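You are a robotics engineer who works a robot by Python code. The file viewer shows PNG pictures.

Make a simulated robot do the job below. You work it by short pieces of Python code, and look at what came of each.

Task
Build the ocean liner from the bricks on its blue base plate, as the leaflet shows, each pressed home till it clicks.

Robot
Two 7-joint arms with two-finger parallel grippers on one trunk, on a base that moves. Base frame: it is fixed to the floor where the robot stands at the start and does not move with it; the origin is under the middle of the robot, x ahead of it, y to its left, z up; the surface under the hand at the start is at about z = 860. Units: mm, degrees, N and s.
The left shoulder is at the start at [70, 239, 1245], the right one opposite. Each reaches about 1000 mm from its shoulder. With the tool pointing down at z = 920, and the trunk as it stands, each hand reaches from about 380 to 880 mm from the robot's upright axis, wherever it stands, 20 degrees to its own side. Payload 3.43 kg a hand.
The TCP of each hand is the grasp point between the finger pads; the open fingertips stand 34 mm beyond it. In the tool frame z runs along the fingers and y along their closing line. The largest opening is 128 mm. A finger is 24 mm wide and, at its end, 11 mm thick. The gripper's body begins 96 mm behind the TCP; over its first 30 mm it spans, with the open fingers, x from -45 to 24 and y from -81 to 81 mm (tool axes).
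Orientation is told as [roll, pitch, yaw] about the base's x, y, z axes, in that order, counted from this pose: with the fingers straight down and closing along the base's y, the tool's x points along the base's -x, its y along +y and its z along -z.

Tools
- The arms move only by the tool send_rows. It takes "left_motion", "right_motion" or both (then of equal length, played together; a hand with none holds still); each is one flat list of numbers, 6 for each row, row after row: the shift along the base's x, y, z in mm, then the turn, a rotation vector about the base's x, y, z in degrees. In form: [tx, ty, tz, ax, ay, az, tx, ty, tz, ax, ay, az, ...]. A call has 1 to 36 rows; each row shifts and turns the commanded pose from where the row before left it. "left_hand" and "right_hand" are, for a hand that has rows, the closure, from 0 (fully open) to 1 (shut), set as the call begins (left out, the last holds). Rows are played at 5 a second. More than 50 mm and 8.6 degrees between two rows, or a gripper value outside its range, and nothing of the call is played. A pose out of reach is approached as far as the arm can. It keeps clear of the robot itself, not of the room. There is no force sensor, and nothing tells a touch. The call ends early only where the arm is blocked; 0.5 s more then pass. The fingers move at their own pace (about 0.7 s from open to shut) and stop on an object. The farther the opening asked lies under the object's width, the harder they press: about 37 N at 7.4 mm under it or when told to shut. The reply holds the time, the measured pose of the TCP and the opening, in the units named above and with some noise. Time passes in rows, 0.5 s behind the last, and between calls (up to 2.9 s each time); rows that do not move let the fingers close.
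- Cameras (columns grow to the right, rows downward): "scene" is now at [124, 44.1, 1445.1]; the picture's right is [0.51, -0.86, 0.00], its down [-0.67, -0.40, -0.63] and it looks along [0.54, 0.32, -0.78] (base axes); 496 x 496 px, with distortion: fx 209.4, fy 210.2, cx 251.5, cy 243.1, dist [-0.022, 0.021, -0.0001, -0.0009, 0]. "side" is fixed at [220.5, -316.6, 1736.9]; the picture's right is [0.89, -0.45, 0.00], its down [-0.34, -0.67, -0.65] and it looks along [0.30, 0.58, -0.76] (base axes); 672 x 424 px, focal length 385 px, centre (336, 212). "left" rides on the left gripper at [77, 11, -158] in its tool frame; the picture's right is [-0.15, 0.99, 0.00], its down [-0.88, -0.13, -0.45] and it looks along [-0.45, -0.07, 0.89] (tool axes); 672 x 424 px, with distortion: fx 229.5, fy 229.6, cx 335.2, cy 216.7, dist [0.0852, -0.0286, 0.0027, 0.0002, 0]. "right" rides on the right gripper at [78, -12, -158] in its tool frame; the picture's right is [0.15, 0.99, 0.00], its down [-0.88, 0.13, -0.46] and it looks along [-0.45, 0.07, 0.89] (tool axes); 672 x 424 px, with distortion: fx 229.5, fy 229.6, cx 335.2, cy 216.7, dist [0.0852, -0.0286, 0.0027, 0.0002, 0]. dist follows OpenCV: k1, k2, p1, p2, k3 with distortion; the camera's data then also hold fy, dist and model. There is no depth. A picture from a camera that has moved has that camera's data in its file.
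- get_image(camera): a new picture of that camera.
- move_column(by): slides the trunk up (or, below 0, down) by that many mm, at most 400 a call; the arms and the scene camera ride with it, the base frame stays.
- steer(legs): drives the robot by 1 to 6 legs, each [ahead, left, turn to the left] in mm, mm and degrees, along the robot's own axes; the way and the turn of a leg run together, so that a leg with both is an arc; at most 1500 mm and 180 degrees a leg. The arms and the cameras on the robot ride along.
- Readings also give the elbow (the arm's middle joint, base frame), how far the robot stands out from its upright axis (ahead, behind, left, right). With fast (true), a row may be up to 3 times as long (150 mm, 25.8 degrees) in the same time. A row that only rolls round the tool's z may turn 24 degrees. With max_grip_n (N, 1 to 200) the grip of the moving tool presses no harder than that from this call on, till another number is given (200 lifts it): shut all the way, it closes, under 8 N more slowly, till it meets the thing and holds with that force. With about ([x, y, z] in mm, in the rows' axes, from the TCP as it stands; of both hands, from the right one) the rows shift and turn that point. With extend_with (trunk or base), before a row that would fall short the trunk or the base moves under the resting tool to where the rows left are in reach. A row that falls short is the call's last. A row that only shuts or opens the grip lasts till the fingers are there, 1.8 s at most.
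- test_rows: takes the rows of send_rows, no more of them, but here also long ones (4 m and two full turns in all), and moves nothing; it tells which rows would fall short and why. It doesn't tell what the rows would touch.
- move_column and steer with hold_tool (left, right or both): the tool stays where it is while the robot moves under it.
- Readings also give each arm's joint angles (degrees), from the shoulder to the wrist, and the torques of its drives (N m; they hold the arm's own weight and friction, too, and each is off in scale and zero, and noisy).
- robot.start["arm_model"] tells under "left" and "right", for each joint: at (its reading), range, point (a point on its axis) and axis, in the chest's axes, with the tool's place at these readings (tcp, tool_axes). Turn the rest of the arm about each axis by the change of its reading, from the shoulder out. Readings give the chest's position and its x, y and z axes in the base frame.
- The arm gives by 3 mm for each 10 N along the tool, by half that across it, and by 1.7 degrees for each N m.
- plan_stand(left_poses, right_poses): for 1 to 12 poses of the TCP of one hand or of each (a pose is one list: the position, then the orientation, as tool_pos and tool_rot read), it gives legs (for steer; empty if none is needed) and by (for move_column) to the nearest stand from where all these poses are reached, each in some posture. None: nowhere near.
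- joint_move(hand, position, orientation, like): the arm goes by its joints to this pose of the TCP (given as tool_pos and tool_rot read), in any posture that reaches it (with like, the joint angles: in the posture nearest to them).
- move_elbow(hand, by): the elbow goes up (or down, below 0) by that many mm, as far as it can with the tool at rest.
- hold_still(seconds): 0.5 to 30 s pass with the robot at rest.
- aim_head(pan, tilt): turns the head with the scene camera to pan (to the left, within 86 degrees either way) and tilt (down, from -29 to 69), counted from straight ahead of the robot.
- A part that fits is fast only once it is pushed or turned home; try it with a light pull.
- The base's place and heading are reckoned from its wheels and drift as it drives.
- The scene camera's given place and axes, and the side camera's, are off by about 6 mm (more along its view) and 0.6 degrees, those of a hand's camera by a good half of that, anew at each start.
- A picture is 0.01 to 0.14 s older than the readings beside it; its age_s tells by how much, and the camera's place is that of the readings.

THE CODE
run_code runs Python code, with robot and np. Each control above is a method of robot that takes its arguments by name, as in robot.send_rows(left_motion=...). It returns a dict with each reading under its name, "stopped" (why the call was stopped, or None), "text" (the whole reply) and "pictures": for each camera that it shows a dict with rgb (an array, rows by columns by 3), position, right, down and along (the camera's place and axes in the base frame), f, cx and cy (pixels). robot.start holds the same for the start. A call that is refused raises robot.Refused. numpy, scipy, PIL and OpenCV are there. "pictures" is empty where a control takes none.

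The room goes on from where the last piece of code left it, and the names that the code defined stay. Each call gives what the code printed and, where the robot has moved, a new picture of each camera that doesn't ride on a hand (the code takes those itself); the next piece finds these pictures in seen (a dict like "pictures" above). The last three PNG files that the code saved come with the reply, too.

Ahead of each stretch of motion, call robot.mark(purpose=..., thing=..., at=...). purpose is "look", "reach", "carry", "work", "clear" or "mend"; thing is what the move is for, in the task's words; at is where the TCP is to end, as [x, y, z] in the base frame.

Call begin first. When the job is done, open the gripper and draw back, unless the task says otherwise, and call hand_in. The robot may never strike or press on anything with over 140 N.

Request:
begin()

```text
The code runs in /workdir/runs/start0.
time_s: 0.0
left_tool_pos: [399.7, 544.0, 1143.3]
left_tool_rot: [-0.1, 0.0, 0.2]
left_opening: 128.2
left_joint angles: [12.7, 105.6, -3.5, 116.6, 107.8, -91.5, 24.7]
left_joint torques: [6.29, 21.96, 10.15, -2.63, 0.11, 0.01, 0.0]
left_elbow: [77.2, 653.9, 1365.8]
right_tool_pos: [674.1, 43.9, 1121.6]
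right_tool_rot: [-0.1, 0.1, 0.0]
right_opening: 128.1
right_joint angles: [96.8, 4.8, -82.7, 68.6, -86.6, 99.7, -115.5]
right_joint torques: [31.26, 0.65, 12.45, 1.27, 0.21, 0.12, 0.36]
right_elbow: [493.7, -244.7, 1300.2]
trunk travel left (down, up): [-725.0, 215.0]
robot x, y, heading: [-1.7, 2.6, -0.0]
stands out: [725.0, 299.0, 736.0, 316.0]
chest position: [4.6, 2.6, 1245.4]
chest axes: [[1.0, 0.0, -0.0035], [0.0, 1.0, -0.0022], [0.0035, 0.0022, 1.0]]
head pan, tilt: [30.7, 50.7]
at 0 s; pictures: scene, side
```

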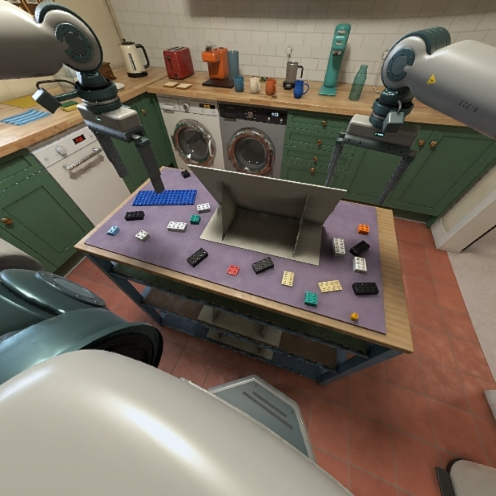

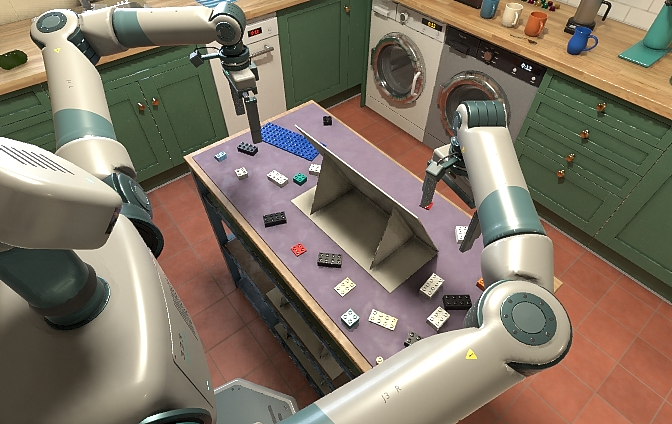

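```python
import cv2, json
from PIL import Image
print(robot.start.keys())
print({k:v for k,v in robot.start.items() if k not in ('pictures','text','arm_model')})
print(robot.start['arm_model'])
def save(p,name,s=2,box=None):
    im=Image.fromarray(p['rgb'] if isinstance(p,dict) else p)
    if box: im=im.crop(box)
    im=im.resize((int(im.width*s),int(im.height*s)),Image.LANCZOS)
    im.save(name)
pics={}
for c in ['scene','side','left','right']:
    r=robot.get_image(camera=c)
    pics[c]=r['pictures'][c]
    print(c,{k:v for k,v in pics[c].items() if k!='rgb'})
save(pics['left'],'left.png',2); save(pics['right'],'right.png',2); save(pics['side'],'side.png',2)
```

```text
dict_keys(['stopped', 'text', 'time_s', 'left_tool_pos', 'left_tool_rot', 'left_opening', 'left_joint angles', 'left_joint torques', 'left_elbow', 'right_tool_pos', 'right_tool_rot', 'right_opening', 'right_joint angles', 'right_joint torques', 'right_elbow', 'trunk travel left (down, up)', 'robot x, y, heading', 'stands out', 'chest position', 'chest axes', 'head pan, tilt', 'pictures', 'arm_model'])
{'stopped': None, 'time_s': 0.0, 'left_tool_pos': [399.7, 544.0, 1143.3], 'left_tool_rot': [-0.1, 0.0, 0.2], 'left_opening': 128.2, 'left_joint angles': [12.7, 105.6, -3.5, 116.6, 107.8, -91.5, 24.7], 'left_joint torques': [6.29, 21.96, 10.15, -2.63, 0.11, 0.01, 0.0], 'left_elbow': [77.2, 653.9, 1365.8], 'right_tool_pos': [674.1, 43.9, 1121.6], 'right_tool_rot': [-0.1, 0.1, 0.0], 'right_opening': 128.1, 'right_joint angles': [96.8, 4.8, -82.7, 68.6, -86.6, 99.7, -115.5], 'right_joint torques': [31.26, 0.65, 12.45, 1.27, 0.21, 0.12, 0.36], 'right_elbow': [493.7, -244.7, 1300.2], 'trunk travel left (down, up)': [-725.0, 215.0], 'robot x, y, heading': [-1.7, 2.6, -0.0], 'stands out': [725.0, 299.0, 736.0, 316.0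], 'chest position': [4.6, 2.6, 1245.4], 'chest axes': [[1.0, 0.0, -0.0035], [0.0, 1.0, -0.0022], [0.0035, 0.0022, 1.0]], 'head pan, tilt': [30.7, 50.7]}
{'left': {'at': [12.75, 105.64, -3.5, 116.63, 107.83, -91.47, 24.73], 'range': [[-66.0, 170.0], [-23.0, 147.0], [-147.0, 147.0], [2.0, 144.0], [-164.0, 164.0], [-115.0, 115.0], [-172.0, 172.0]], 'point': [[65.6, 160.5, 1.0], [65.6, 236.7, 1.1], [57.8, 360.4, 35.2], [71.9, 649.5, 120.0], [182.4, 632.9, 133.4], [390.3, 537.5, 140.3], [390.7, 537.7, 85.3]], 'axis': [[0.0, -1.0, -0.0022], [0.9746, -0.0005, 0.2241], [0.0604, -0.9624, -0.2649], [0.1558, 0.2713, -0.9498], [-0.9085, 0.4169, -0.03], [-0.4169, -0.9089, -0.0055], [-0.0062, -0.0032, 1.0]], 'slides': [False, False, False, False, False, False, False], 'tcp': [391.8, 538.2, -95.7], 'tool_axes': [[-1.0, -0.0015, -0.0062], [-0.0015, 1.0, 0.0032], [0.0062, 0.0032, -1.0]]}, 'right': {'at': [96.84, 4.84, -82.69, 68.56, -86.57, 99.69, -115.54], 'range': [[-66.0, 170.0], [-23.0, 147.0], [-147.0, 147.0], [2.0, 144.0], [-164.0, 164.0], [-115.0, 115.0], [-172.0, 172.0]], 'point': [[65.6, -166.1, 0.2], [65.6, -242.2, 0.1], [192.7, -253.1, 15.7], [491.5, -246.2, 56.9], [566.4, -164.9, 77.6], [663.5, 38.6, 117.4], [663.8, 38.7, 62.4]], 'axis': [[0.0, -1.0, -0.0022], [0.1227, 0.0022, -0.9924], [0.9889, -0.0847, 0.1221], [-0.1323, -0.1289, 0.9828], [0.4243, 0.8887, 0.1737], [-0.9021, 0.4315, -0.004], [0.0059, 0.0032, -1.0]], 'slides': [False, False, False, False, False, False, False], 'tcp': [664.9, 39.3, -118.6], 'tool_axes': [[-1.0, 0.0004, -0.0059], [0.0004, 1.0, 0.0032], [0.0059, 0.0032, -1.0]]}}
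scene {'position': array([ 124. ,   44.1, 1445.1]), 'right': array([ 5.107e-01, -8.598e-01,  1.000e-04]), 'down': array([-0.6674, -0.3965, -0.6303]), 'along': array([ 0.542 ,  0.3218, -0.7763]), 'f': 209.4, 'cx': 251.5, 'cy': 243.1, 'fy': 210.2, 'dist': array([-0.022 ,  0.021 , -0.0001, -0.0009,  0.    ]), 'model': 'radial', 'age_s': 0.092}
side {'position': array([ 220.5, -316.6, 1736.9]), 'right': array([ 0.8912, -0.4537,  0.    ]), 'down': array([-0.343 , -0.6737, -0.6546]), 'along': array([ 0.2969,  0.5833, -0.756 ]), 'f': 384.8, 'cx': 336.0, 'cy': 212.0, 'age_s': 0.076}
left {'position': array([ 323.4,  555.3, 1301. ]), 'right': array([ 0.1458,  0.9893, -0.0022]), 'down': array([ 0.8807, -0.1288,  0.4557]), 'along': array([ 0.4506, -0.0684, -0.8901]), 'f': 229.5, 'cx': 335.2, 'cy': 216.7, 'fy': 229.6, 'dist': array([ 0.0852, -0.0286,  0.0027,  0.0002,  0.    ]), 'model': 'radial', 'age_s': 0.072}
right {'position': array([ 593.7,   32.4, 1279.5]), 'right': array([-1.470e-01,  9.891e-01, -5.000e-04]), 'down': array([0.8815, 0.1312, 0.4537]), 'along': array([ 0.4488,  0.0663, -0.8912]), 'f': 229.5, 'cx': 335.2, 'cy': 216.7, 'fy': 229.6, 'dist': array([ 0.0852, -0.0286,  0.0027,  0.0002,  0.    ]), 'model': 'radial', 'age_s': 0.09}
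at 0 s; pictures: left.png, right.png, side.png
```

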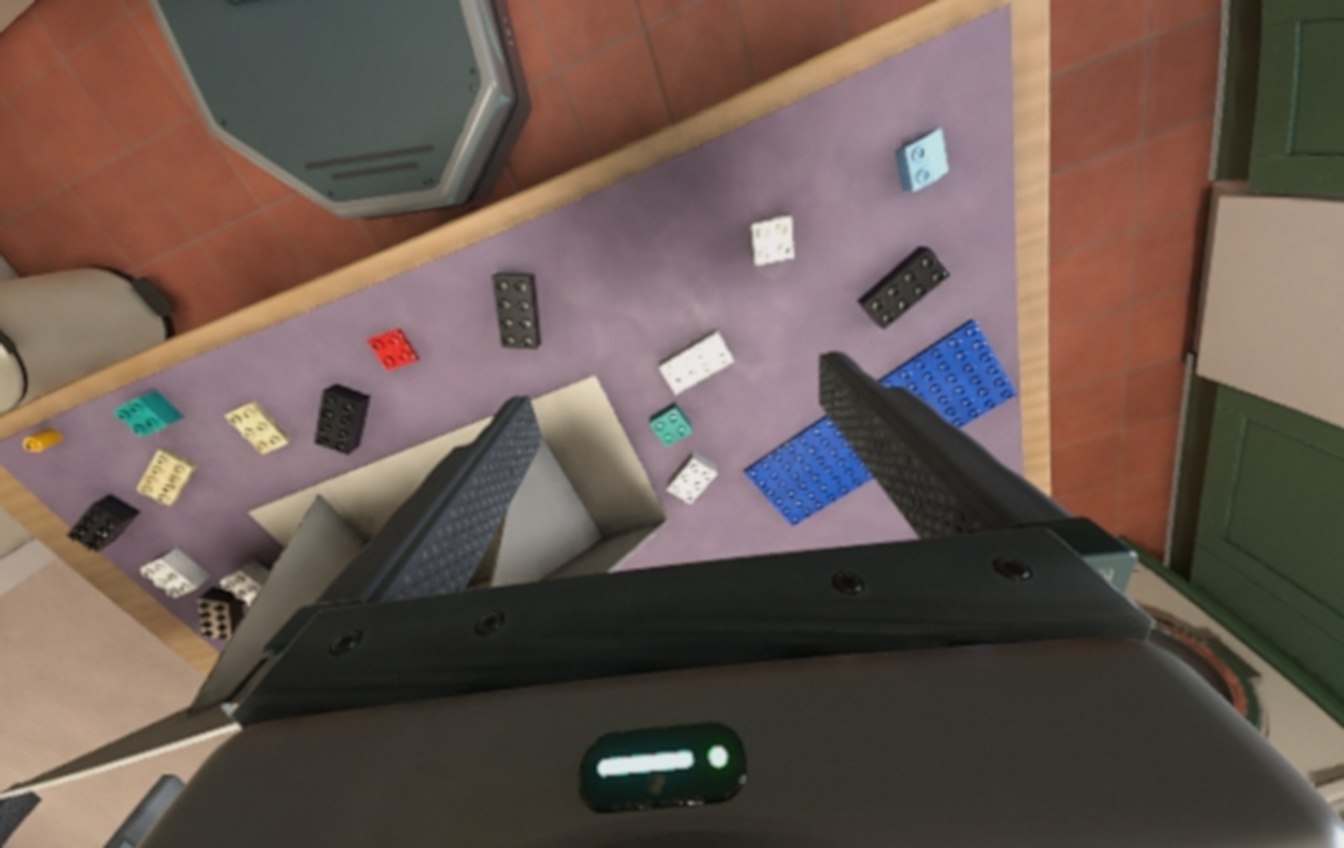

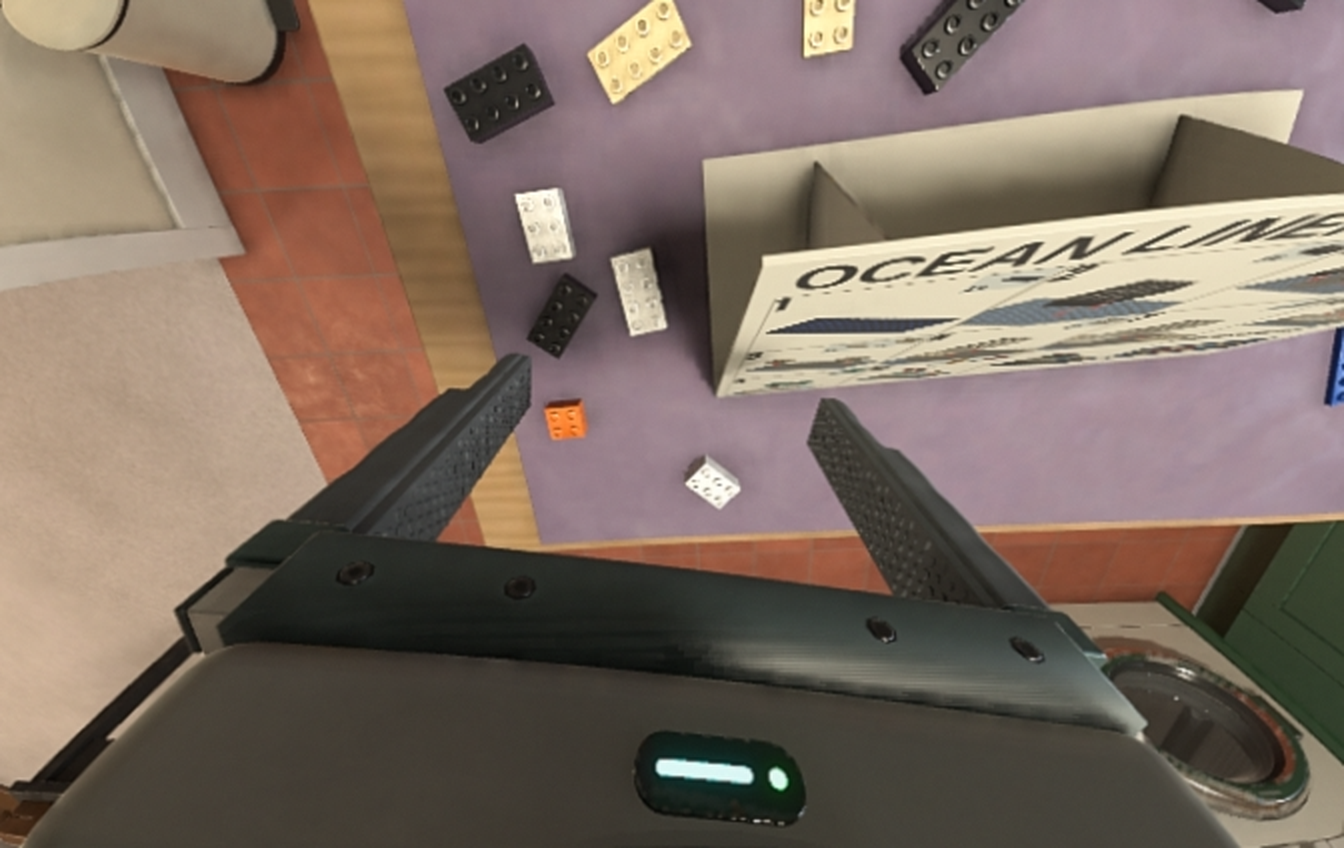

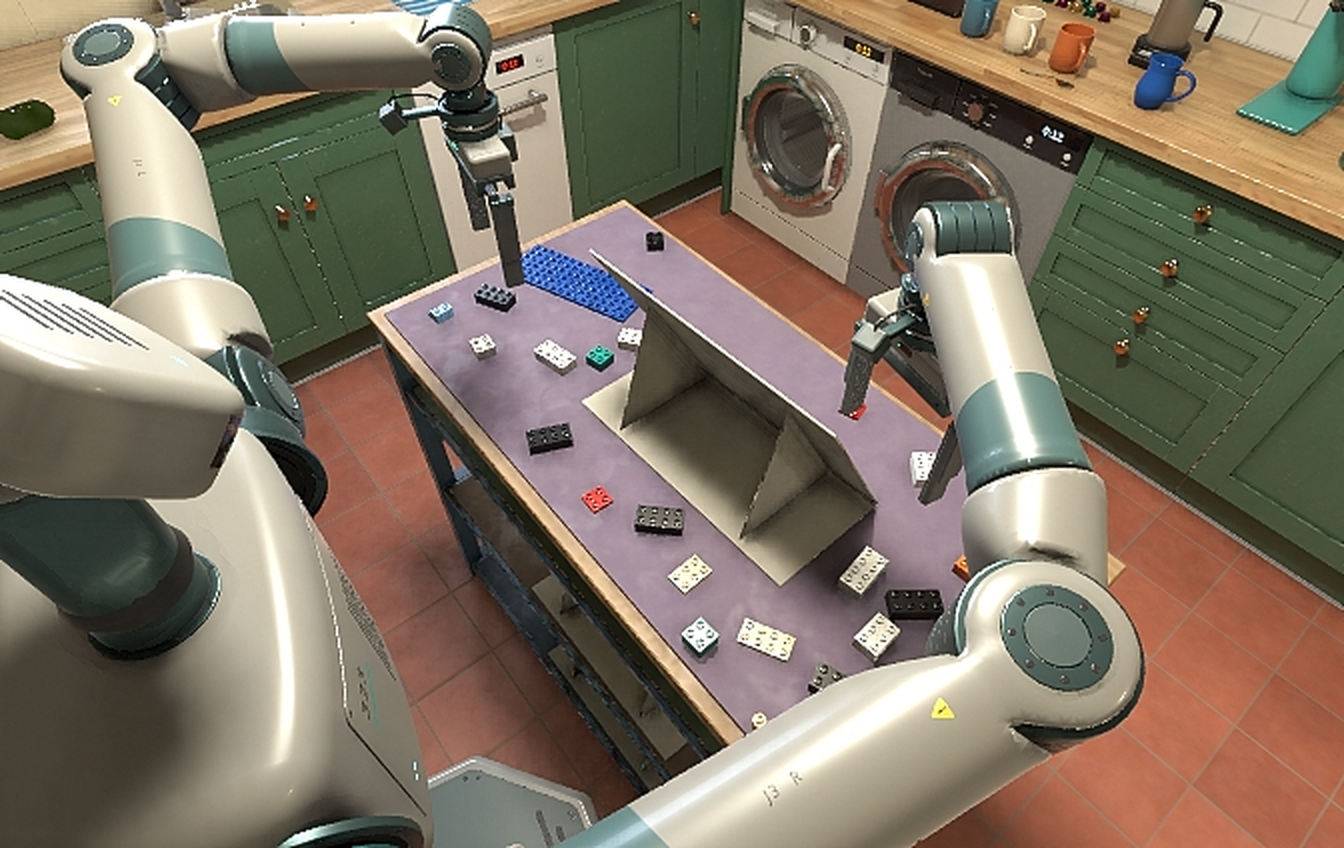

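```python
from scipy.spatial.transform import Rotation as Rot
def Kd(p):
    K=np.array([[p['f'],0,p['cx']],[0,p.get('fy',p['f']),p['cy']],[0,0,1.]])
    d=np.array(p.get('dist',np.zeros(5)),float)
    return K,d
def camR(p):
    R=np.array([p['right'],p['down'],p['along']],float)
    u,s,vt=np.linalg.svd(R); return u@vt
def proj(p,P):
    P=np.asarray(P,float); sh=P.shape[:-1]; P=P.reshape(-1,3)
    c=(P-np.array(p['position']))@camR(p).T
    K,d=Kd(p)
    z=np.where(c[:,2]>1e-3,c[:,2],np.nan)
    x=c[:,0]/z;y=c[:,1]/z
    r2=x*x+y*y
    rad=1+d[0]*r2+d[1]*r2*r2+d[4]*r2**3
    xd=x*rad+2*d[2]*x*y+d[3]*(r2+2*x*x); yd=y*rad+d[2]*(r2+2*y*y)+2*d[3]*x*y
    uv=np.stack([K[0,0]*xd+K[0,2],K[1,1]*yd+K[1,2]],1)
    if d[1]<0: uv[r2>3.3]=np.nan
    return uv.reshape(sh+(2,))
def ray(p,uv):
    K,d=Kd(p)
    uv=np.asarray(uv,float).reshape(-1,1,2)
    n=cv2.undistortPointsIter(uv,K,d,None,None,(cv2.TERM_CRITERIA_COUNT|cv2.TERM_CRITERIA_EPS,100,1e-9)).reshape(-1,2)
    v=np.c_[n,np.ones(len(n))]@camR(p)
    return v/np.linalg.norm(v,axis=1,keepdims=True)
def onz(p,uv,z):
    v=ray(p,uv); o=np.array(p['position'],float)
    t=(z-o[2])/v[:,2]
    return o+v*t[:,None]
def ortho(p,xr,yr,z=860,s=1.0,grid=50):
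    # up = +x, left = +y
    xs=np.arange(xr[1],xr[0],-1/s); ys=np.arange(yr[1],yr[0],-1/s)
    X,Y=np.meshgrid(xs,ys,indexing='ij')
    uv=proj(p,np.stack([X,Y,np.full_like(X,z)],-1))
    uv=np.nan_to_num(uv,nan=-10).astype(np.float32)
    im=cv2.remap(p['rgb'],uv[...,0],uv[...,1],cv2.INTER_CUBIC)
    im=np.ascontiguousarray(im)
    if grid:
        for x in np.arange(np.ceil(xr[0]/grid)*grid,xr[1],grid):
            r=int(round((xr[1]-x)*s)); cv2.line(im,(0,r),(12,r),(255,255,0),1); cv2.putText(im,str(int(x)),(14,r+4),0,0.4,(255,255,0),1)
            for y in np.arange(np.ceil(yr[0]/grid)*grid,yr[1],grid):
                c=int(round((yr[1]-y)*s)); cv2.drawMarker(im,(c,r),(255,255,0),cv2.MARKER_CROSS,5,1)
        for y in np.arange(np.ceil(yr[0]/grid)*grid,yr[1],grid):
            c=int(round((yr[1]-y)*s)); cv2.line(im,(c,0),(c,12),(255,255,0),1); cv2.putText(im,str(int(y)),(c-12,24),0,0.4,(255,255,0),1)
    return im
for c in ['scene','side']:
    Image.fromarray(ortho(pics[c],(250,1100),(-250,950),870,1.1,100)).save(c+'_o.png')
a=ortho(pics['left'],(250,1100),(-250,950),870,1.1,100); b=ortho(pics['right'],(250,1100),(-250,950),870,1.1,100)
a[:,700:]=b[:,700:]
Image.fromarray(a).save('hand_o.png')
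```

```text
at 0 s; pictures: scene_o.png, side_o.png, hand_o.png
```

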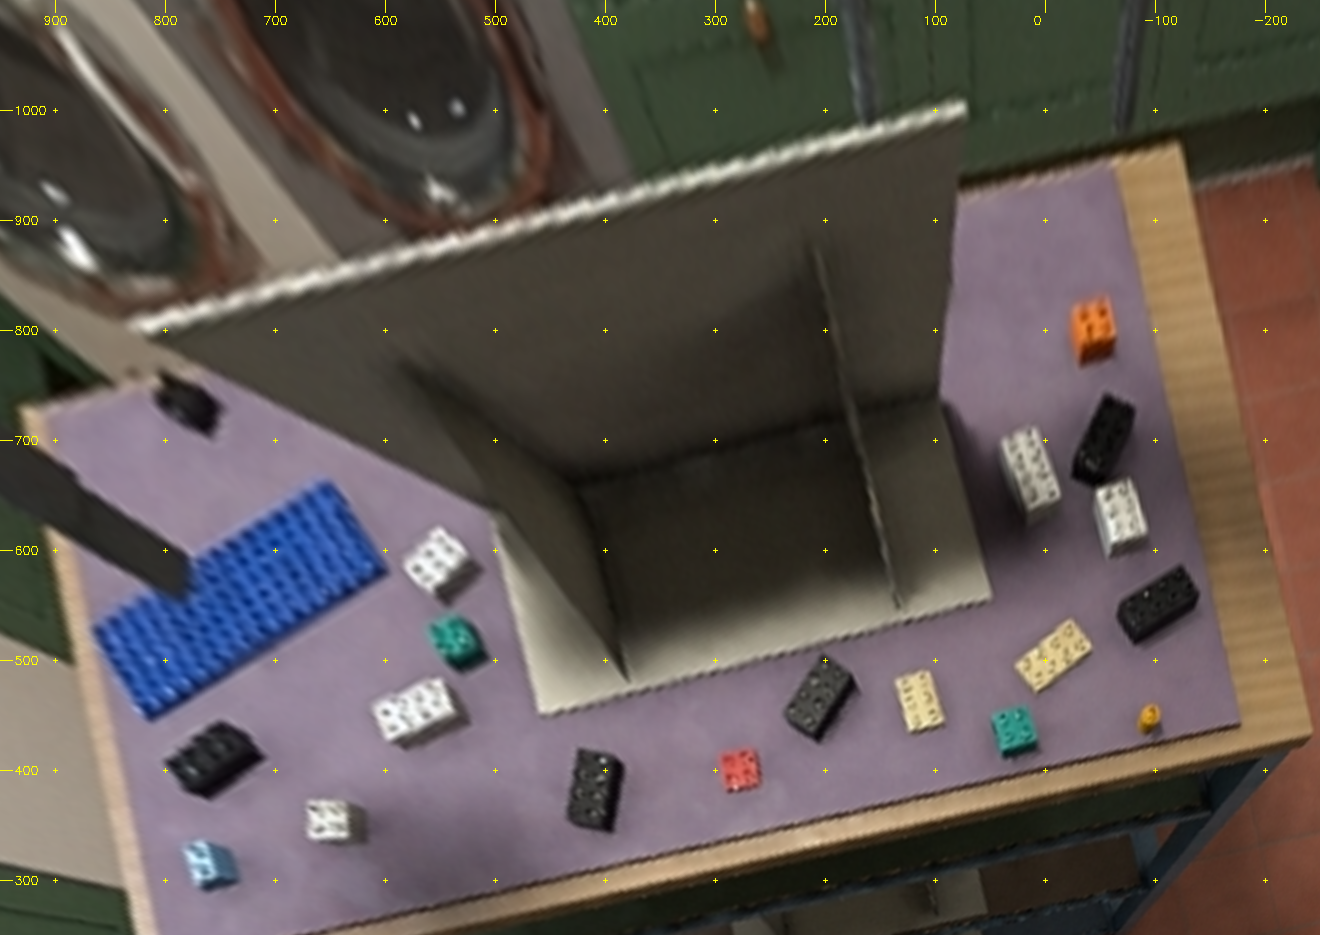

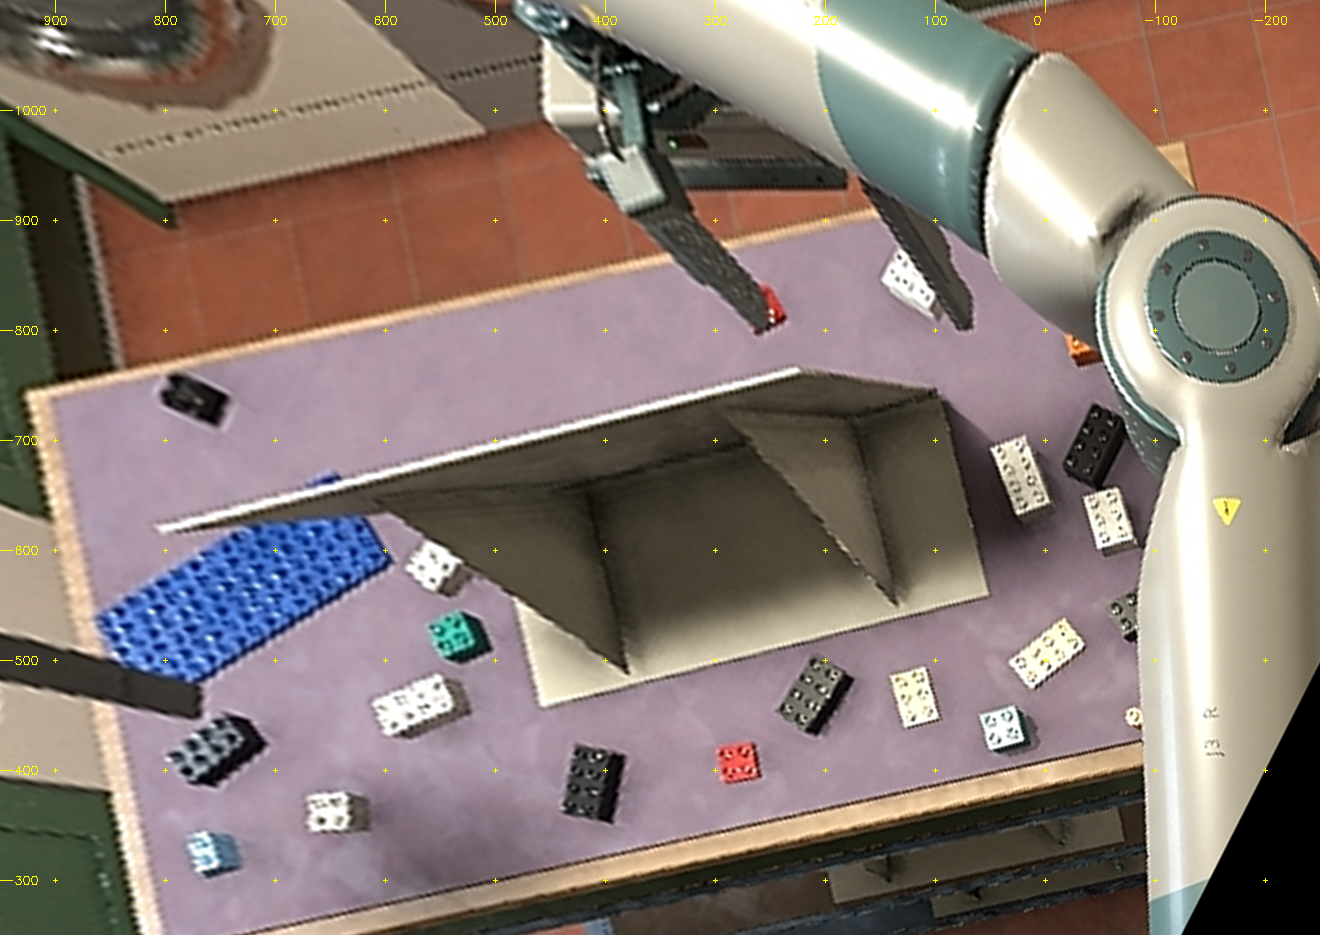

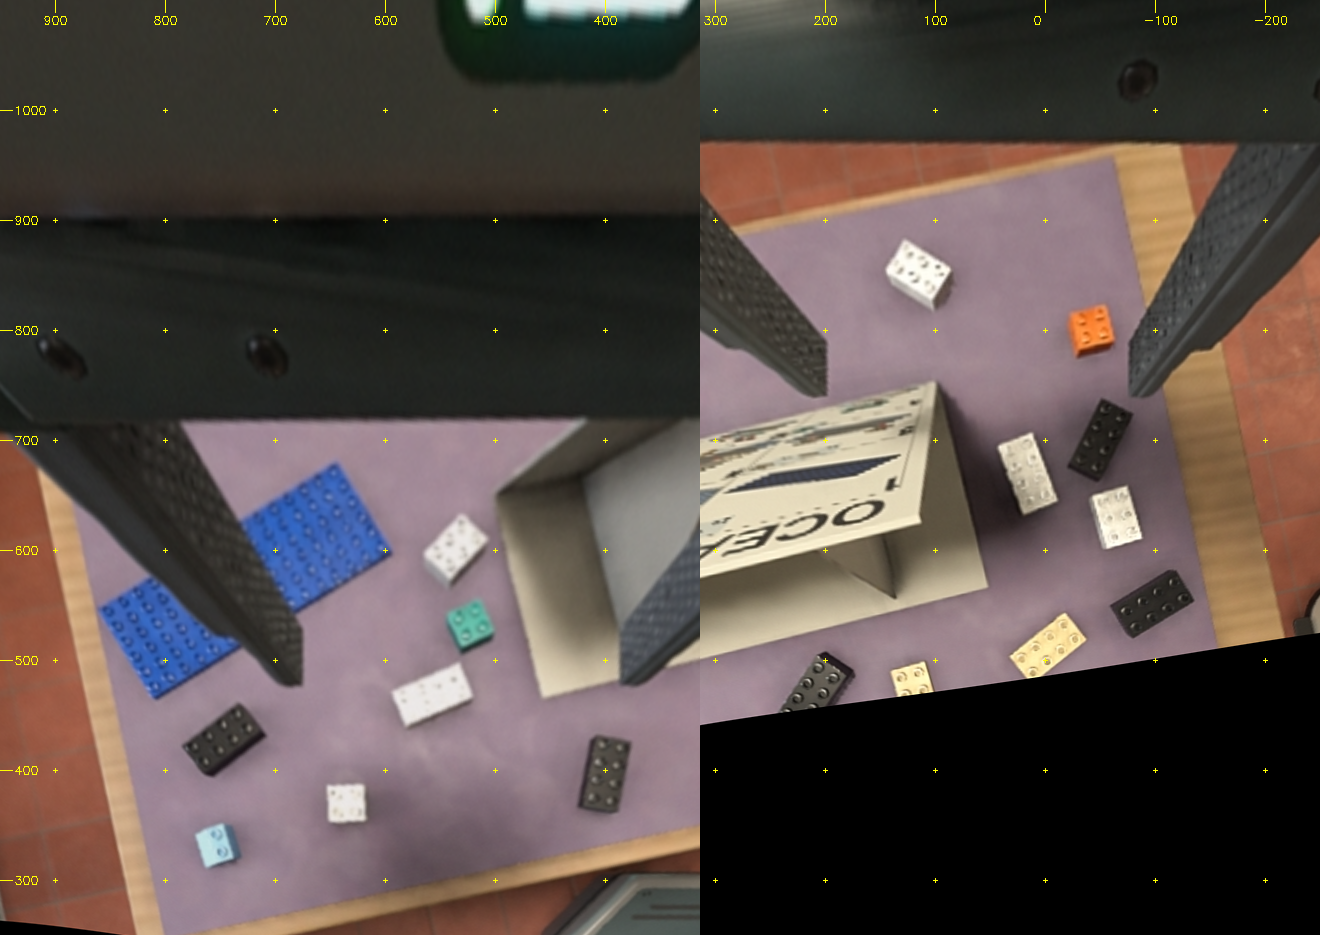

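```python
def tri(obs):
    A=np.zeros((3,3));b=np.zeros(3)
    for p,uv in obs:
        v=ray(p,uv)[0];o=np.array(p['position'],float);M=np.eye(3)-np.outer(v,v);A+=M;b+=M@o
    X=np.linalg.solve(A,b)
    return X,[np.round(proj(p,X)-uv,1) for p,uv in obs]
print(tri([(pics['right'],(381.5,128)),(pics['side'],(418,216.5)),(pics['scene'],(347,191))]))
print(tri([(pics['side'],(295.5,126)),(pics['scene'],(190,166))]))
print(tri([(pics['right'],(359,198)),(pics['side'],(438,252))]))
print(tri([(pics['right'],(352,80)),(pics['side'],(391,292)),(pics['left'],(124.5,255.5))]))
print(tri([(pics['right'],(651,45)),(pics['side'],(291,200)),(pics['left'],(299,188))]))
Image.fromarray(ortho(pics['scene'],(-400,2200),(-1200,2000),0,0.4,200)).save('scene_f.png')
Image.fromarray(ortho(pics['side'],(-400,2200),(-1200,2000),0,0.4,200)).save('side_f.png')
save(pics['scene'],'scene.png',2.5)
```

```text
(array([ 603.76343372,   60.67768668, 1131.35586285]), [array([-1.7, -3. ]), array([0.8, 0.7]), array([-1.1, -0.9])])
(array([ 503.1044812 ,  472.93044361, 1121.14633348]), [array([-0., -0.]), array([0., 0.])])
(array([760.83692447, 107.51708347, 845.49129141]), [array([ 0.8, -0.8]), array([ 0.9, -0. ])])
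(array([566.18349073,  52.63100657, 869.7264066 ]), [array([-0.7, -0.7]), array([ 0.6, -0.8]), array([ 0.3, -0.8])])
(array([464.69745214, 460.7156901 , 869.17271419]), [array([-0.4, -0.5]), array([ 1. , -0.8]), array([-0.3, -1.8])])
at 0 s; pictures: scene_f.png, side_f.png, scene.png
```

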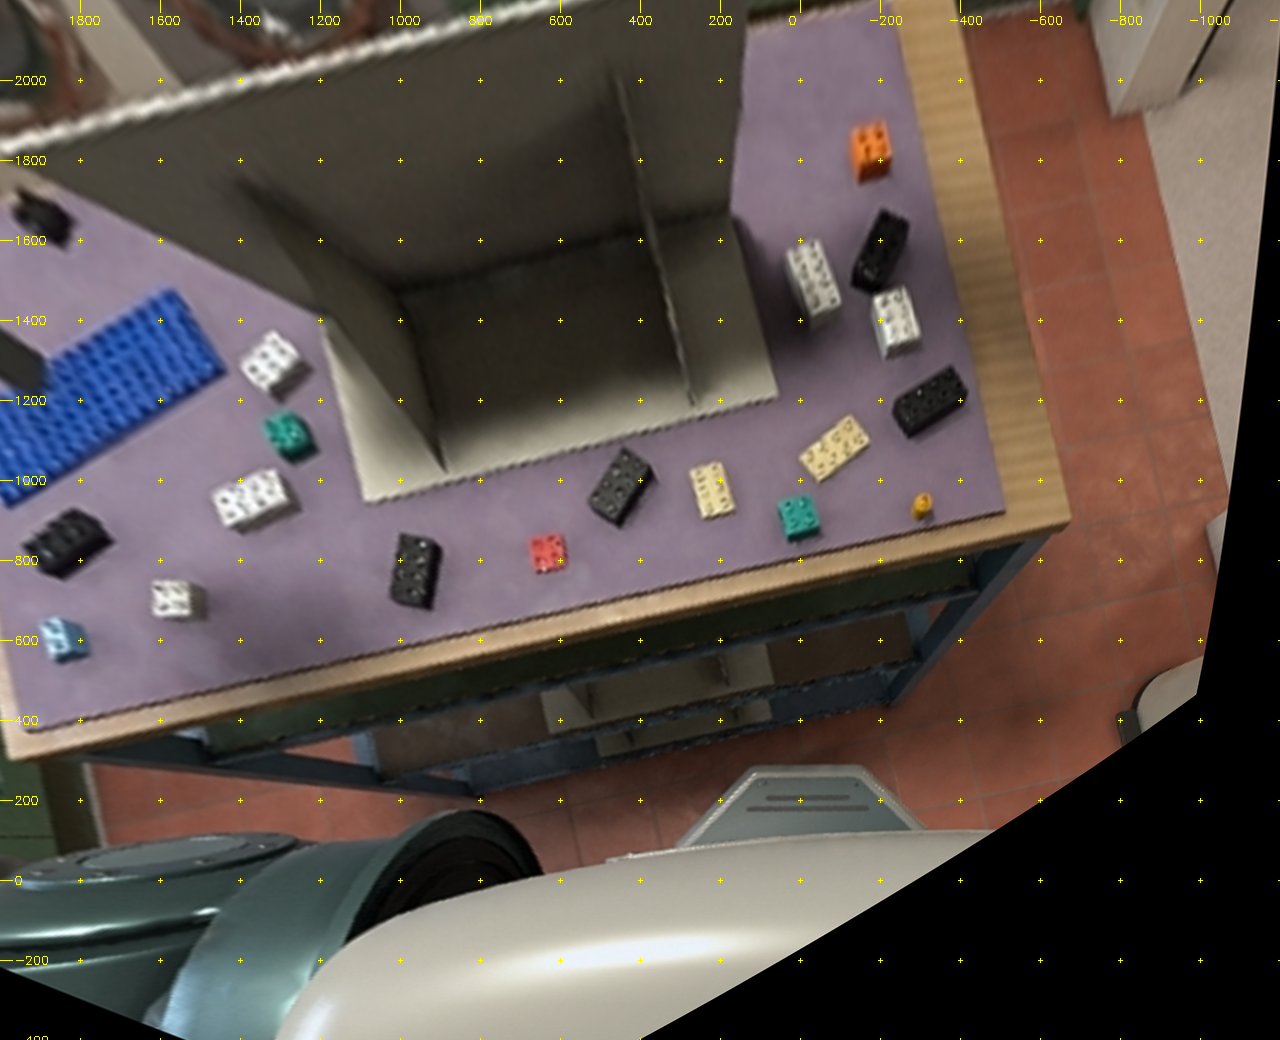

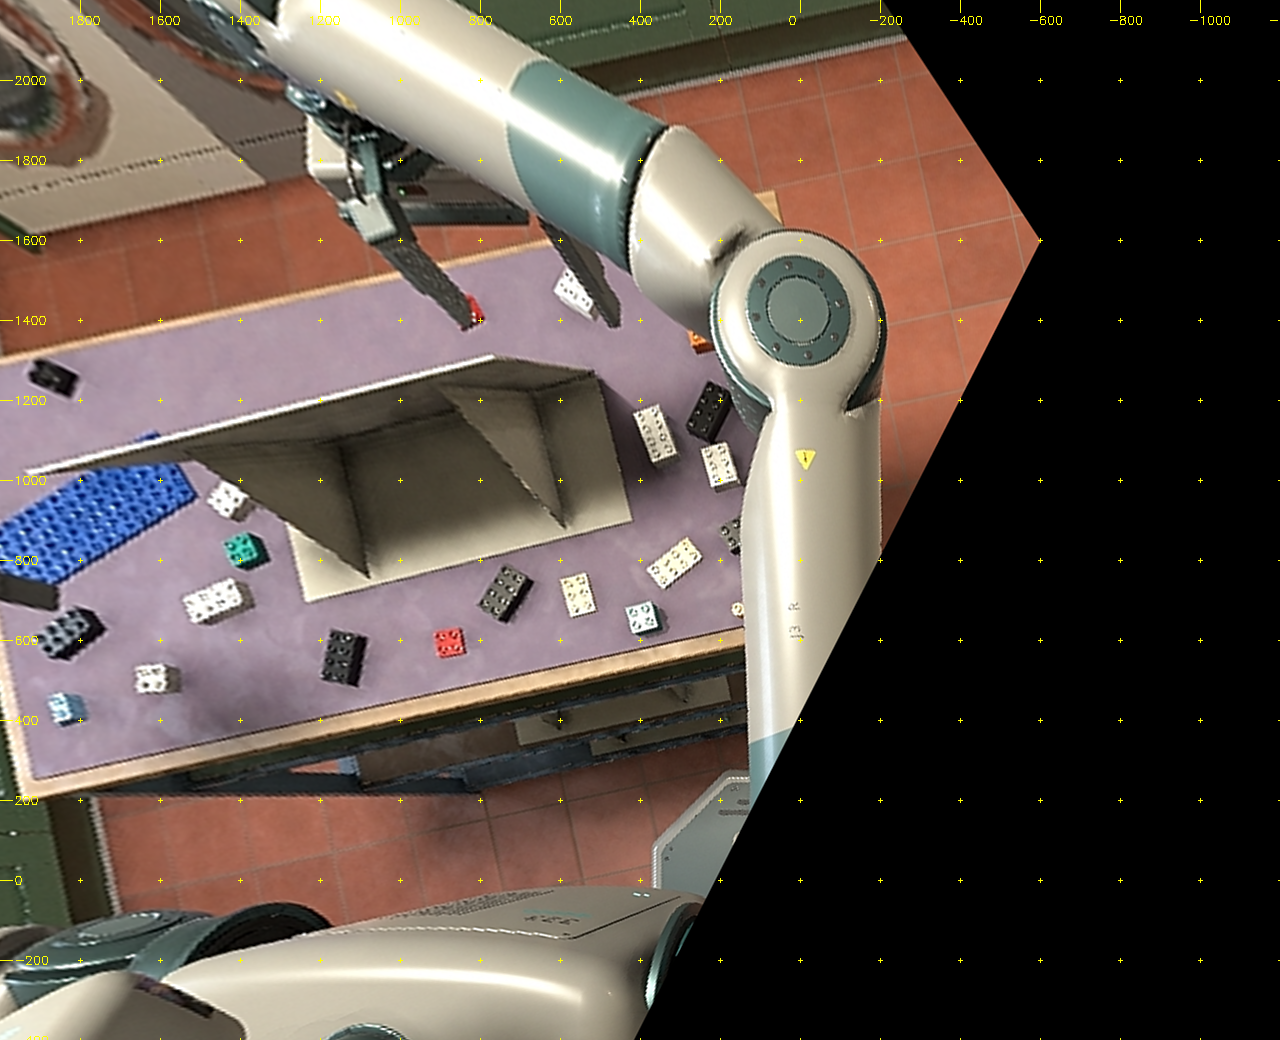

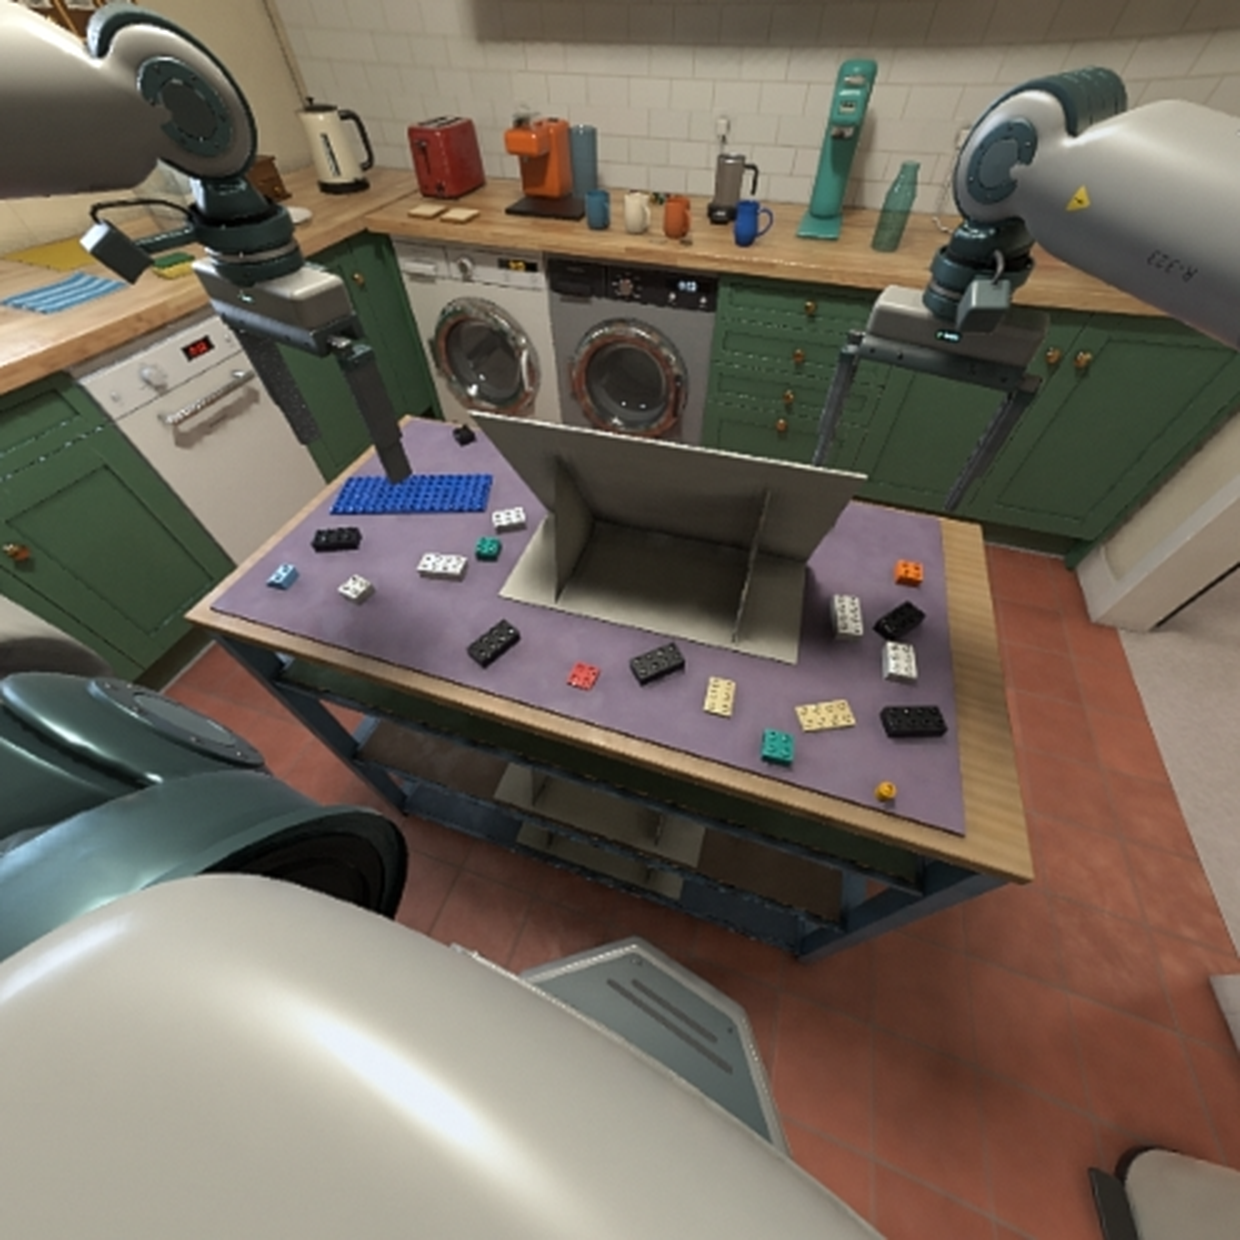

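```python
TR=np.array([603.,62,1129]); TL=np.array([503.,472,1127]); BR=np.array([747.,96,868])
def leaf(p,s=3,O=None,ex=None,ey=None,W=430,H=305):
    O=TR if O is None else O
    ex=(TL-TR)/np.linalg.norm(TL-TR) if ex is None else ex
    if ey is None:
        ey=BR-TR; ey=ey-ex*(ey@ex); ey/=np.linalg.norm(ey)
    a,b=np.meshgrid(np.arange(-10,W,1/s),np.arange(-10,H,1/s))
    P=O+a[...,None]*ex+b[...,None]*ey
    uv=np.nan_to_num(proj(p,P),nan=-10).astype(np.float32)
    return cv2.remap(p['rgb'],uv[...,0],uv[...,1],cv2.INTER_CUBIC)
Image.fromarray(leaf(pics['right'])).save('leaf0.png')
AM=robot.start['arm_model']
def fk(hand,q,full=False):
    m=AM[hand]; R=np.eye(3); t=np.zeros(3); pts=[];axs=[]
    for i in range(7):
        a=np.array(m['axis'][i]);a=a/np.linalg.norm(a);p=np.array(m['point'][i])
        pts.append(R@p+t);axs.append(R@a)
        Ri=Rot.from_rotvec(a*np.radians(q[i]-m['at'][i])).as_matrix()
        t=R@(p-Ri@p)+t; R=R@Ri
    T=np.array(m['tool_axes']).T
    u,s,vt=np.linalg.svd(T);T=u@vt
    if full: return R@np.array(m['tcp'])+t,R@T,np.array(pts),np.array(axs)
    return R@np.array(m['tcp'])+t,R@T
R0=np.diag([-1.,1,-1])
def rpy2R(r): return Rot.from_euler('xyz',r,degrees=True).as_matrix()@R0
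def R2rpy(R): return Rot.from_matrix(R@R0.T).as_euler('xyz',degrees=True)
for h in ['left','right']:
    p,R,pts,axs=fk(h,robot.start[h+'_joint angles'],True)
    C=np.array(robot.start['chest axes']).T
    print(C@p+robot.start['chest position'],R2rpy(C@R))
    print(np.round(fk(h,np.zeros(7),True)[2]),np.round(fk(h,np.zeros(7),True)[3],2),np.round(fk(h,np.zeros(7))[0]),np.round(fk(h,np.zeros(7))[1],2))
```

```text
[ 396.05033715  540.77748071 1146.70885234] [ 0.05365705 -0.09790293  0.07654625]
[[  66.  160.    1.]
 [  66.  237.    1.]
 [  66.  237. -127.]
 [ 100.  238. -427.]
 [  67.  238. -535.]
 [  68.  238. -764.]
 [  68.  239. -819.]] [[ 0. -1. -0.]
 [ 1. -0.  0.]
 [-0. -0.  1.]
 [-0. -1. -0.]
 [-0. -0.  1.]
 [ 0. -1. -0.]
 [-0. -0.  1.]] [   69.   239. -1000.] [[-1.  0.  0.]
 [ 0.  1.  0.]
 [-0.  0. -1.]]
[ 668.72095393   42.02359228 1123.87751452] [ 0.01582877 -0.12409753  0.00991672]
[[  66. -166.    0.]
 [  66. -242.    0.]
 [  66. -242. -128.]
 [ 100. -241. -428.]
 [  68. -241. -536.]
 [  68. -241. -765.]
 [  69. -240. -820.]] [[ 0. -1. -0.]
 [-1.  0. -0.]
 [ 0.  0. -1.]
 [ 0. -1. -0.]
 [ 0.  0. -1.]
 [ 0. -1. -0.]
 [ 0.  0. -1.]] [   69.  -240. -1001.] [[-1. -0.  0.]
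 [-0.  1.  0.]
 [-0.  0. -1.]]
at 0 s; pictures: leaf0.png
```

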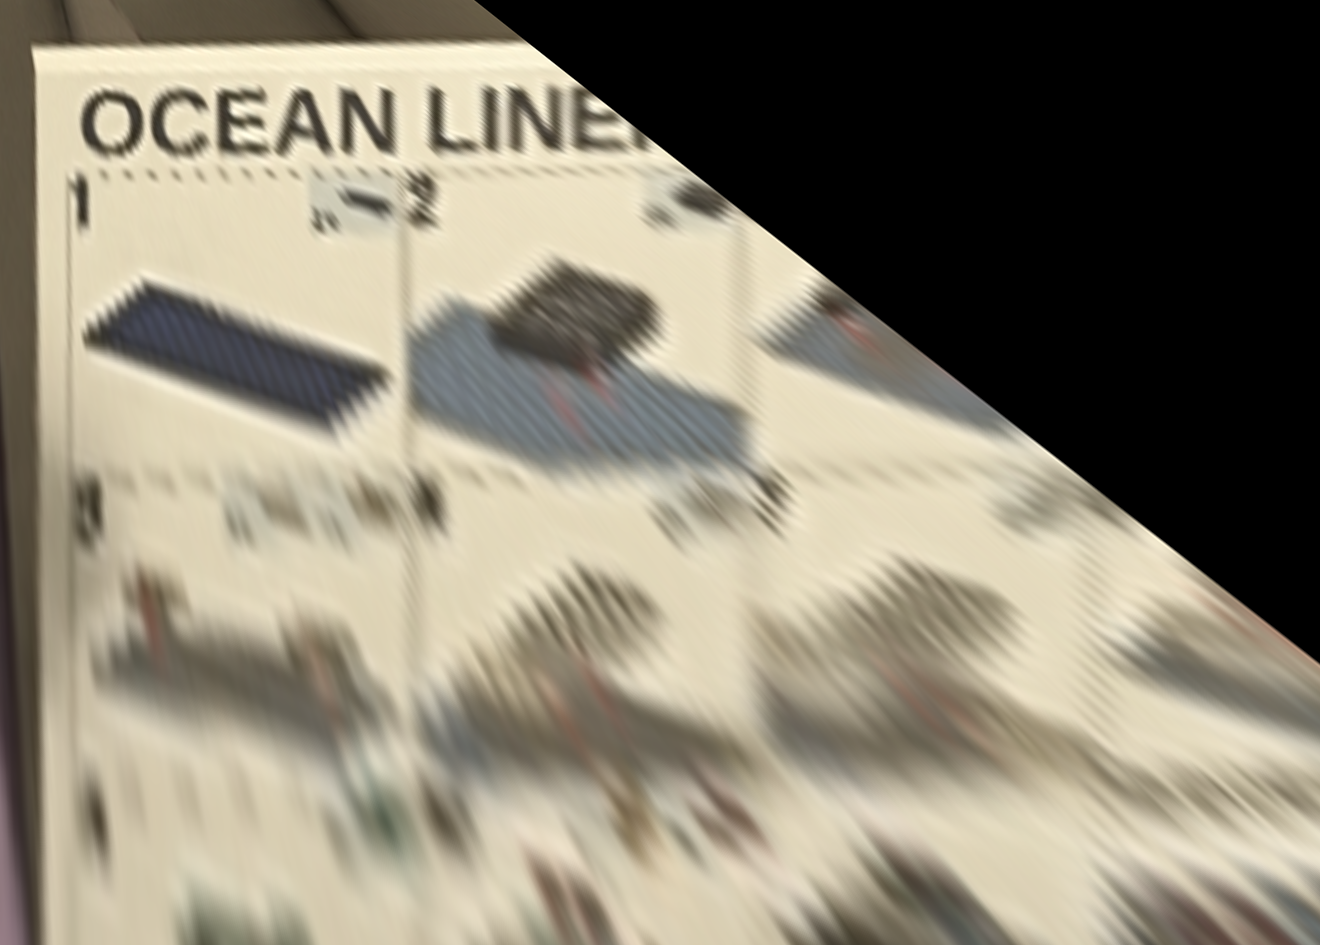

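```python
from scipy.optimize import minimize, least_squares
TH=np.radians(13.6); U=np.array([np.cos(TH),np.sin(TH),0]); V=np.array([-np.sin(TH),np.cos(TH),0]); Z=np.array([0,0,1.])
# table edges in (u,v)
for nm,P in dict(nearR=(425,-240,860),farR=(970,-122,860),farL=(740,925,860),TR=TR,TL=TL,BR=BR).items(): print(nm,np.round([np.dot(P,U),np.dot(P,V)]))
print(onz(pics['scene'],[(188/2.5,616/2.5),(1032/2.5,879/2.5)],860)@np.array([U,V]).T)
print(onz(pics['left'],[(170,107),(256,48),(108,62)],280))
# camera in the tool frame
CAMT={}
for h in ['left','right']:
    r=robot.get_image(camera=h); p=r['pictures'][h]
    print(r.keys())
    break
```

```text
nearR [ 357. -333.]
farR [ 914. -347.]
farL [937. 725.]
TR [601. -82.]
TL [600. 340.]
BR [749. -82.]
[[ 385.6213881   749.25958708]
 [ 367.18321848 -343.5644666 ]]
[[ 271.89181187  -88.41217271  280.        ]
 [ 135.65010415  297.58399616  280.        ]
 [ 107.55239629 -233.64957657  280.        ]]
dict_keys(['stopped', 'text', 'taken', 'pictures'])
at 0 s; pictures: none, as the robot has not moved
```

```python
for h in ['left','right']:
    Rt=rpy2R(robot.start[h+'_tool_rot']); pt=np.array(robot.start[h+'_tool_pos']); p=pics[h]
    CAMT[h]=(Rt.T@(p['position']-pt),camR(p)@Rt)
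    print(h,CAMT[h])
def campic(h,pos,R):
    d=dict(pics[h]); d['position']=pos+R@CAMT[h][0]; M=CAMT[h][1]@R.T
    d['right'],d['down'],d['along']=M; return d
# free-view mask of the right camera (open fingers)
mask=np.ones((424,672),np.uint8)
cv2.fillPoly(mask,[np.array([(0,424),(0,390),(86,303),(114,275),(225,193),(255,174),(268,178),(268,200),(222,268),(445,296),(402,220),(408,197),(420,197),(452,225),(528,303),(556,325),(580,370),(625,424)],np.int32)],0)
mask[0,:]=0;mask[-1,:]=0;mask[:,0]=0;mask[:,-1]=0
SD={'right':cv2.distanceTransform(mask,cv2.DIST_L2,5)-cv2.distanceTransform(1-mask,cv2.DIST_L2,5)}
SD['left']=SD['right'][:,::-1].copy()
ex=(TL-TR)/np.linalg.norm(TL-TR); ey=BR-TR; ey=ey-ex*(ey@ex); ey/=np.linalg.norm(ey); nrm=np.cross(ey,ex); print(ex,ey,nrm)
from scipy.ndimage import map_coordinates
def viewq(h,pos,R,ab):
    c=campic(h,pos,R); P=TR+ab[:,:1]*ex+ab[:,1:]*ey
    uv=proj(c,P); J=np.stack([proj(c,P+ex)-uv,proj(c,P+ey)-uv],-1)
    bad=np.isnan(uv).any(1)|np.isnan(J).any((1,2)); uv[bad]=-300; J[bad]=0
    sv=np.linalg.svd(J,compute_uv=False)
    cl=np.clip(uv,[0,0],[671,423]); sd=map_coordinates(SD[h],[cl[:,1],cl[:,0]],order=1)-np.linalg.norm(uv-cl,axis=1)
    return sv,sd
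def leafdist(P):
    d=np.atleast_2d(P)-TR; a=np.clip(d@ex,0,422); b=np.clip(d@ey,0,300)
    return np.linalg.norm(d-a[:,None]*ex-b[:,None]*ey,axis=1)
def bodypts(h,pos,R,pts):
    L=[];rad=[]
    for A,B,r in [(pts[1],pts[3],70),(pts[3],pts[4],62),(pts[4],pts[5],52)]:
        for t in np.linspace(0,1,7): L.append(A+(B-A)*t);rad.append(r)
    for loc,r in [((0,70,28),14),((0,-70,28),14),((0,72,-30),16),((0,-72,-30),16),((-10,55,-115),42),((-10,-55,-115),42),((0,0,-170),50),(CAMT[h][0]+[10,0,-15],35)]:
        L.append(pos+R@np.array(loc,float));rad.append(r)
    return np.array(L),np.array(rad)
def world(h,x):
    q=x[:7]; bu,bv,hd,zt=x[7:]
    Rb=Rot.from_euler('z',hd,degrees=True).as_matrix(); o=bu*U+bv*V+Z*(1245+zt)
    p,R,pts,_=fk(h,q,True)
    return Rb@p+o,Rb@R,pts@Rb.T+o
def cost(x,h,ab):
    p,R,pts=world(h,x); sv,sd=viewq(h,p,R,ab)
    L,rad=bodypts(h,p,R,pts); cl=np.minimum(leafdist(L),L[:,2]-890)-rad
    return -np.mean(np.log(sv[:,1]+.05))+np.mean(np.maximum(0,5-sd))*0.02+np.sum(np.maximum(0,35-cl)**2)*0.002
def search(h,ab,hdr,n=6,seed=0,bur=(-100,30),bvr=(-300,600)):
    rg=np.array(AM[h]['range'])*1.0; rg[:,0]+=5; rg[:,1]-=5; rg[3,0]=15
    bnds=list(map(tuple,rg))+[bur,bvr,hdr,(-100,190)]
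    rs=np.random.RandomState(seed); out=[]
    for k in range(n):
        x0=np.array([100,30,-80,25,-90,100,rs.uniform(-160,160),bur[1],rs.uniform(*bvr),rs.uniform(*hdr),150.])+np.r_[rs.randn(6)*10,np.zeros(5)]
        x0=np.clip(x0,[b[0] for b in bnds],[b[1] for b in bnds])
        sc=np.r_[np.ones(7)*10,100,100,10,100]
        r=minimize(lambda y:cost(y*sc,h,ab),x0/sc,bounds=[(a/s,b/s) for (a,b),s in zip(bnds,sc)],method='L-BFGS-B',options=dict(maxiter=50))
        out.append((r.fun,r.x*sc))
    out.sort(key=lambda t:t[0]); return out
import time; t0=time.time()
abL=np.array([(a,b) for a in (20,115,210) for b in (60,160,270)],float)
for hdr in [(0,15),(0,60)]:
    o=search('right',abL,hdr,5)
    for f,x in o[:2]:
        p,R,pts=world('right',x); sv,sd=viewq('right',p,R,abL)
        print(hdr,round(f,2),np.round(x),np.round(p),np.round(R2rpy(R)),np.round(sv[:,1],2),np.round(sd))
print(time.time()-t0)
```

```text
left (array([  76.26009079,   11.29101196, -157.71994674]), array([[-1.49264992e-01,  9.88797116e-01,  4.75603249e-04],
       [-8.80289450e-01, -1.32665997e-01, -4.55510941e-01],
       [-4.50344808e-01, -6.84105056e-02,  8.90230058e-01]]))
right (array([  80.67546489,  -11.7753245 , -157.73912355]), array([[ 0.14699882,  0.98913616, -0.00100026],
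       [-0.88066517,  0.13041803, -0.45543385],
       [-0.45035564,  0.06782913,  0.89026907]]))
[-0.23695352  0.97150943 -0.00473907] [ 0.48008142  0.11284944 -0.86993496] [0.84461521 0.20840929 0.4931437 ]
(0, 15) 0.02 [ 85.  12. -71.  24. -85. 106.  49.  -9. 343.  12.  77.] [ 690.  304. 1096.] [ -8. -26. 160.] [1.46 1.21 0.95 1.12 0.94 0.76 0.87 0.74 0.6 ] [  5.  53.   5.   9.  65.  61.  25.  32. 100.]
(0, 15) 0.09 [ 80.  41. -91.  46. -84. 106.  13.  30. 283.  15. 190.] [ 694.  -31. 1102.] [  -0.  -28. -173.] [1.   0.96 0.9  0.99 0.93 0.83 0.87 0.81 0.65] [  1.  74.   8.  65. 105.   4.   5.  26.   5.]
(0, 60) -0.04 [  79.   44.  -62.   15.  -79.  110.   39. -100.  258.   46.   99.] [ 701.  308. 1087.] [-16. -36. 168.] [1.47 1.43 1.22 1.09 1.06 0.97 0.81 0.8  0.72] [  7.   5.  14. -12.  67.  54.  23.  22.  86.]
(0, 60) -0.03 [ 83.  12. -76.  16. -88. 110.  48.  -2. 324.  20.  96.] [ 694.  331. 1065.] [  6. -27. 157.] [1.31 1.2  1.04 1.09 1.   0.88 0.9  0.85 0.74] [  5.  55.   2.  23.  69.  58.  16.  24. 101.]
19.509690284729004
at 0 s; pictures: none, as the robot has not moved
```

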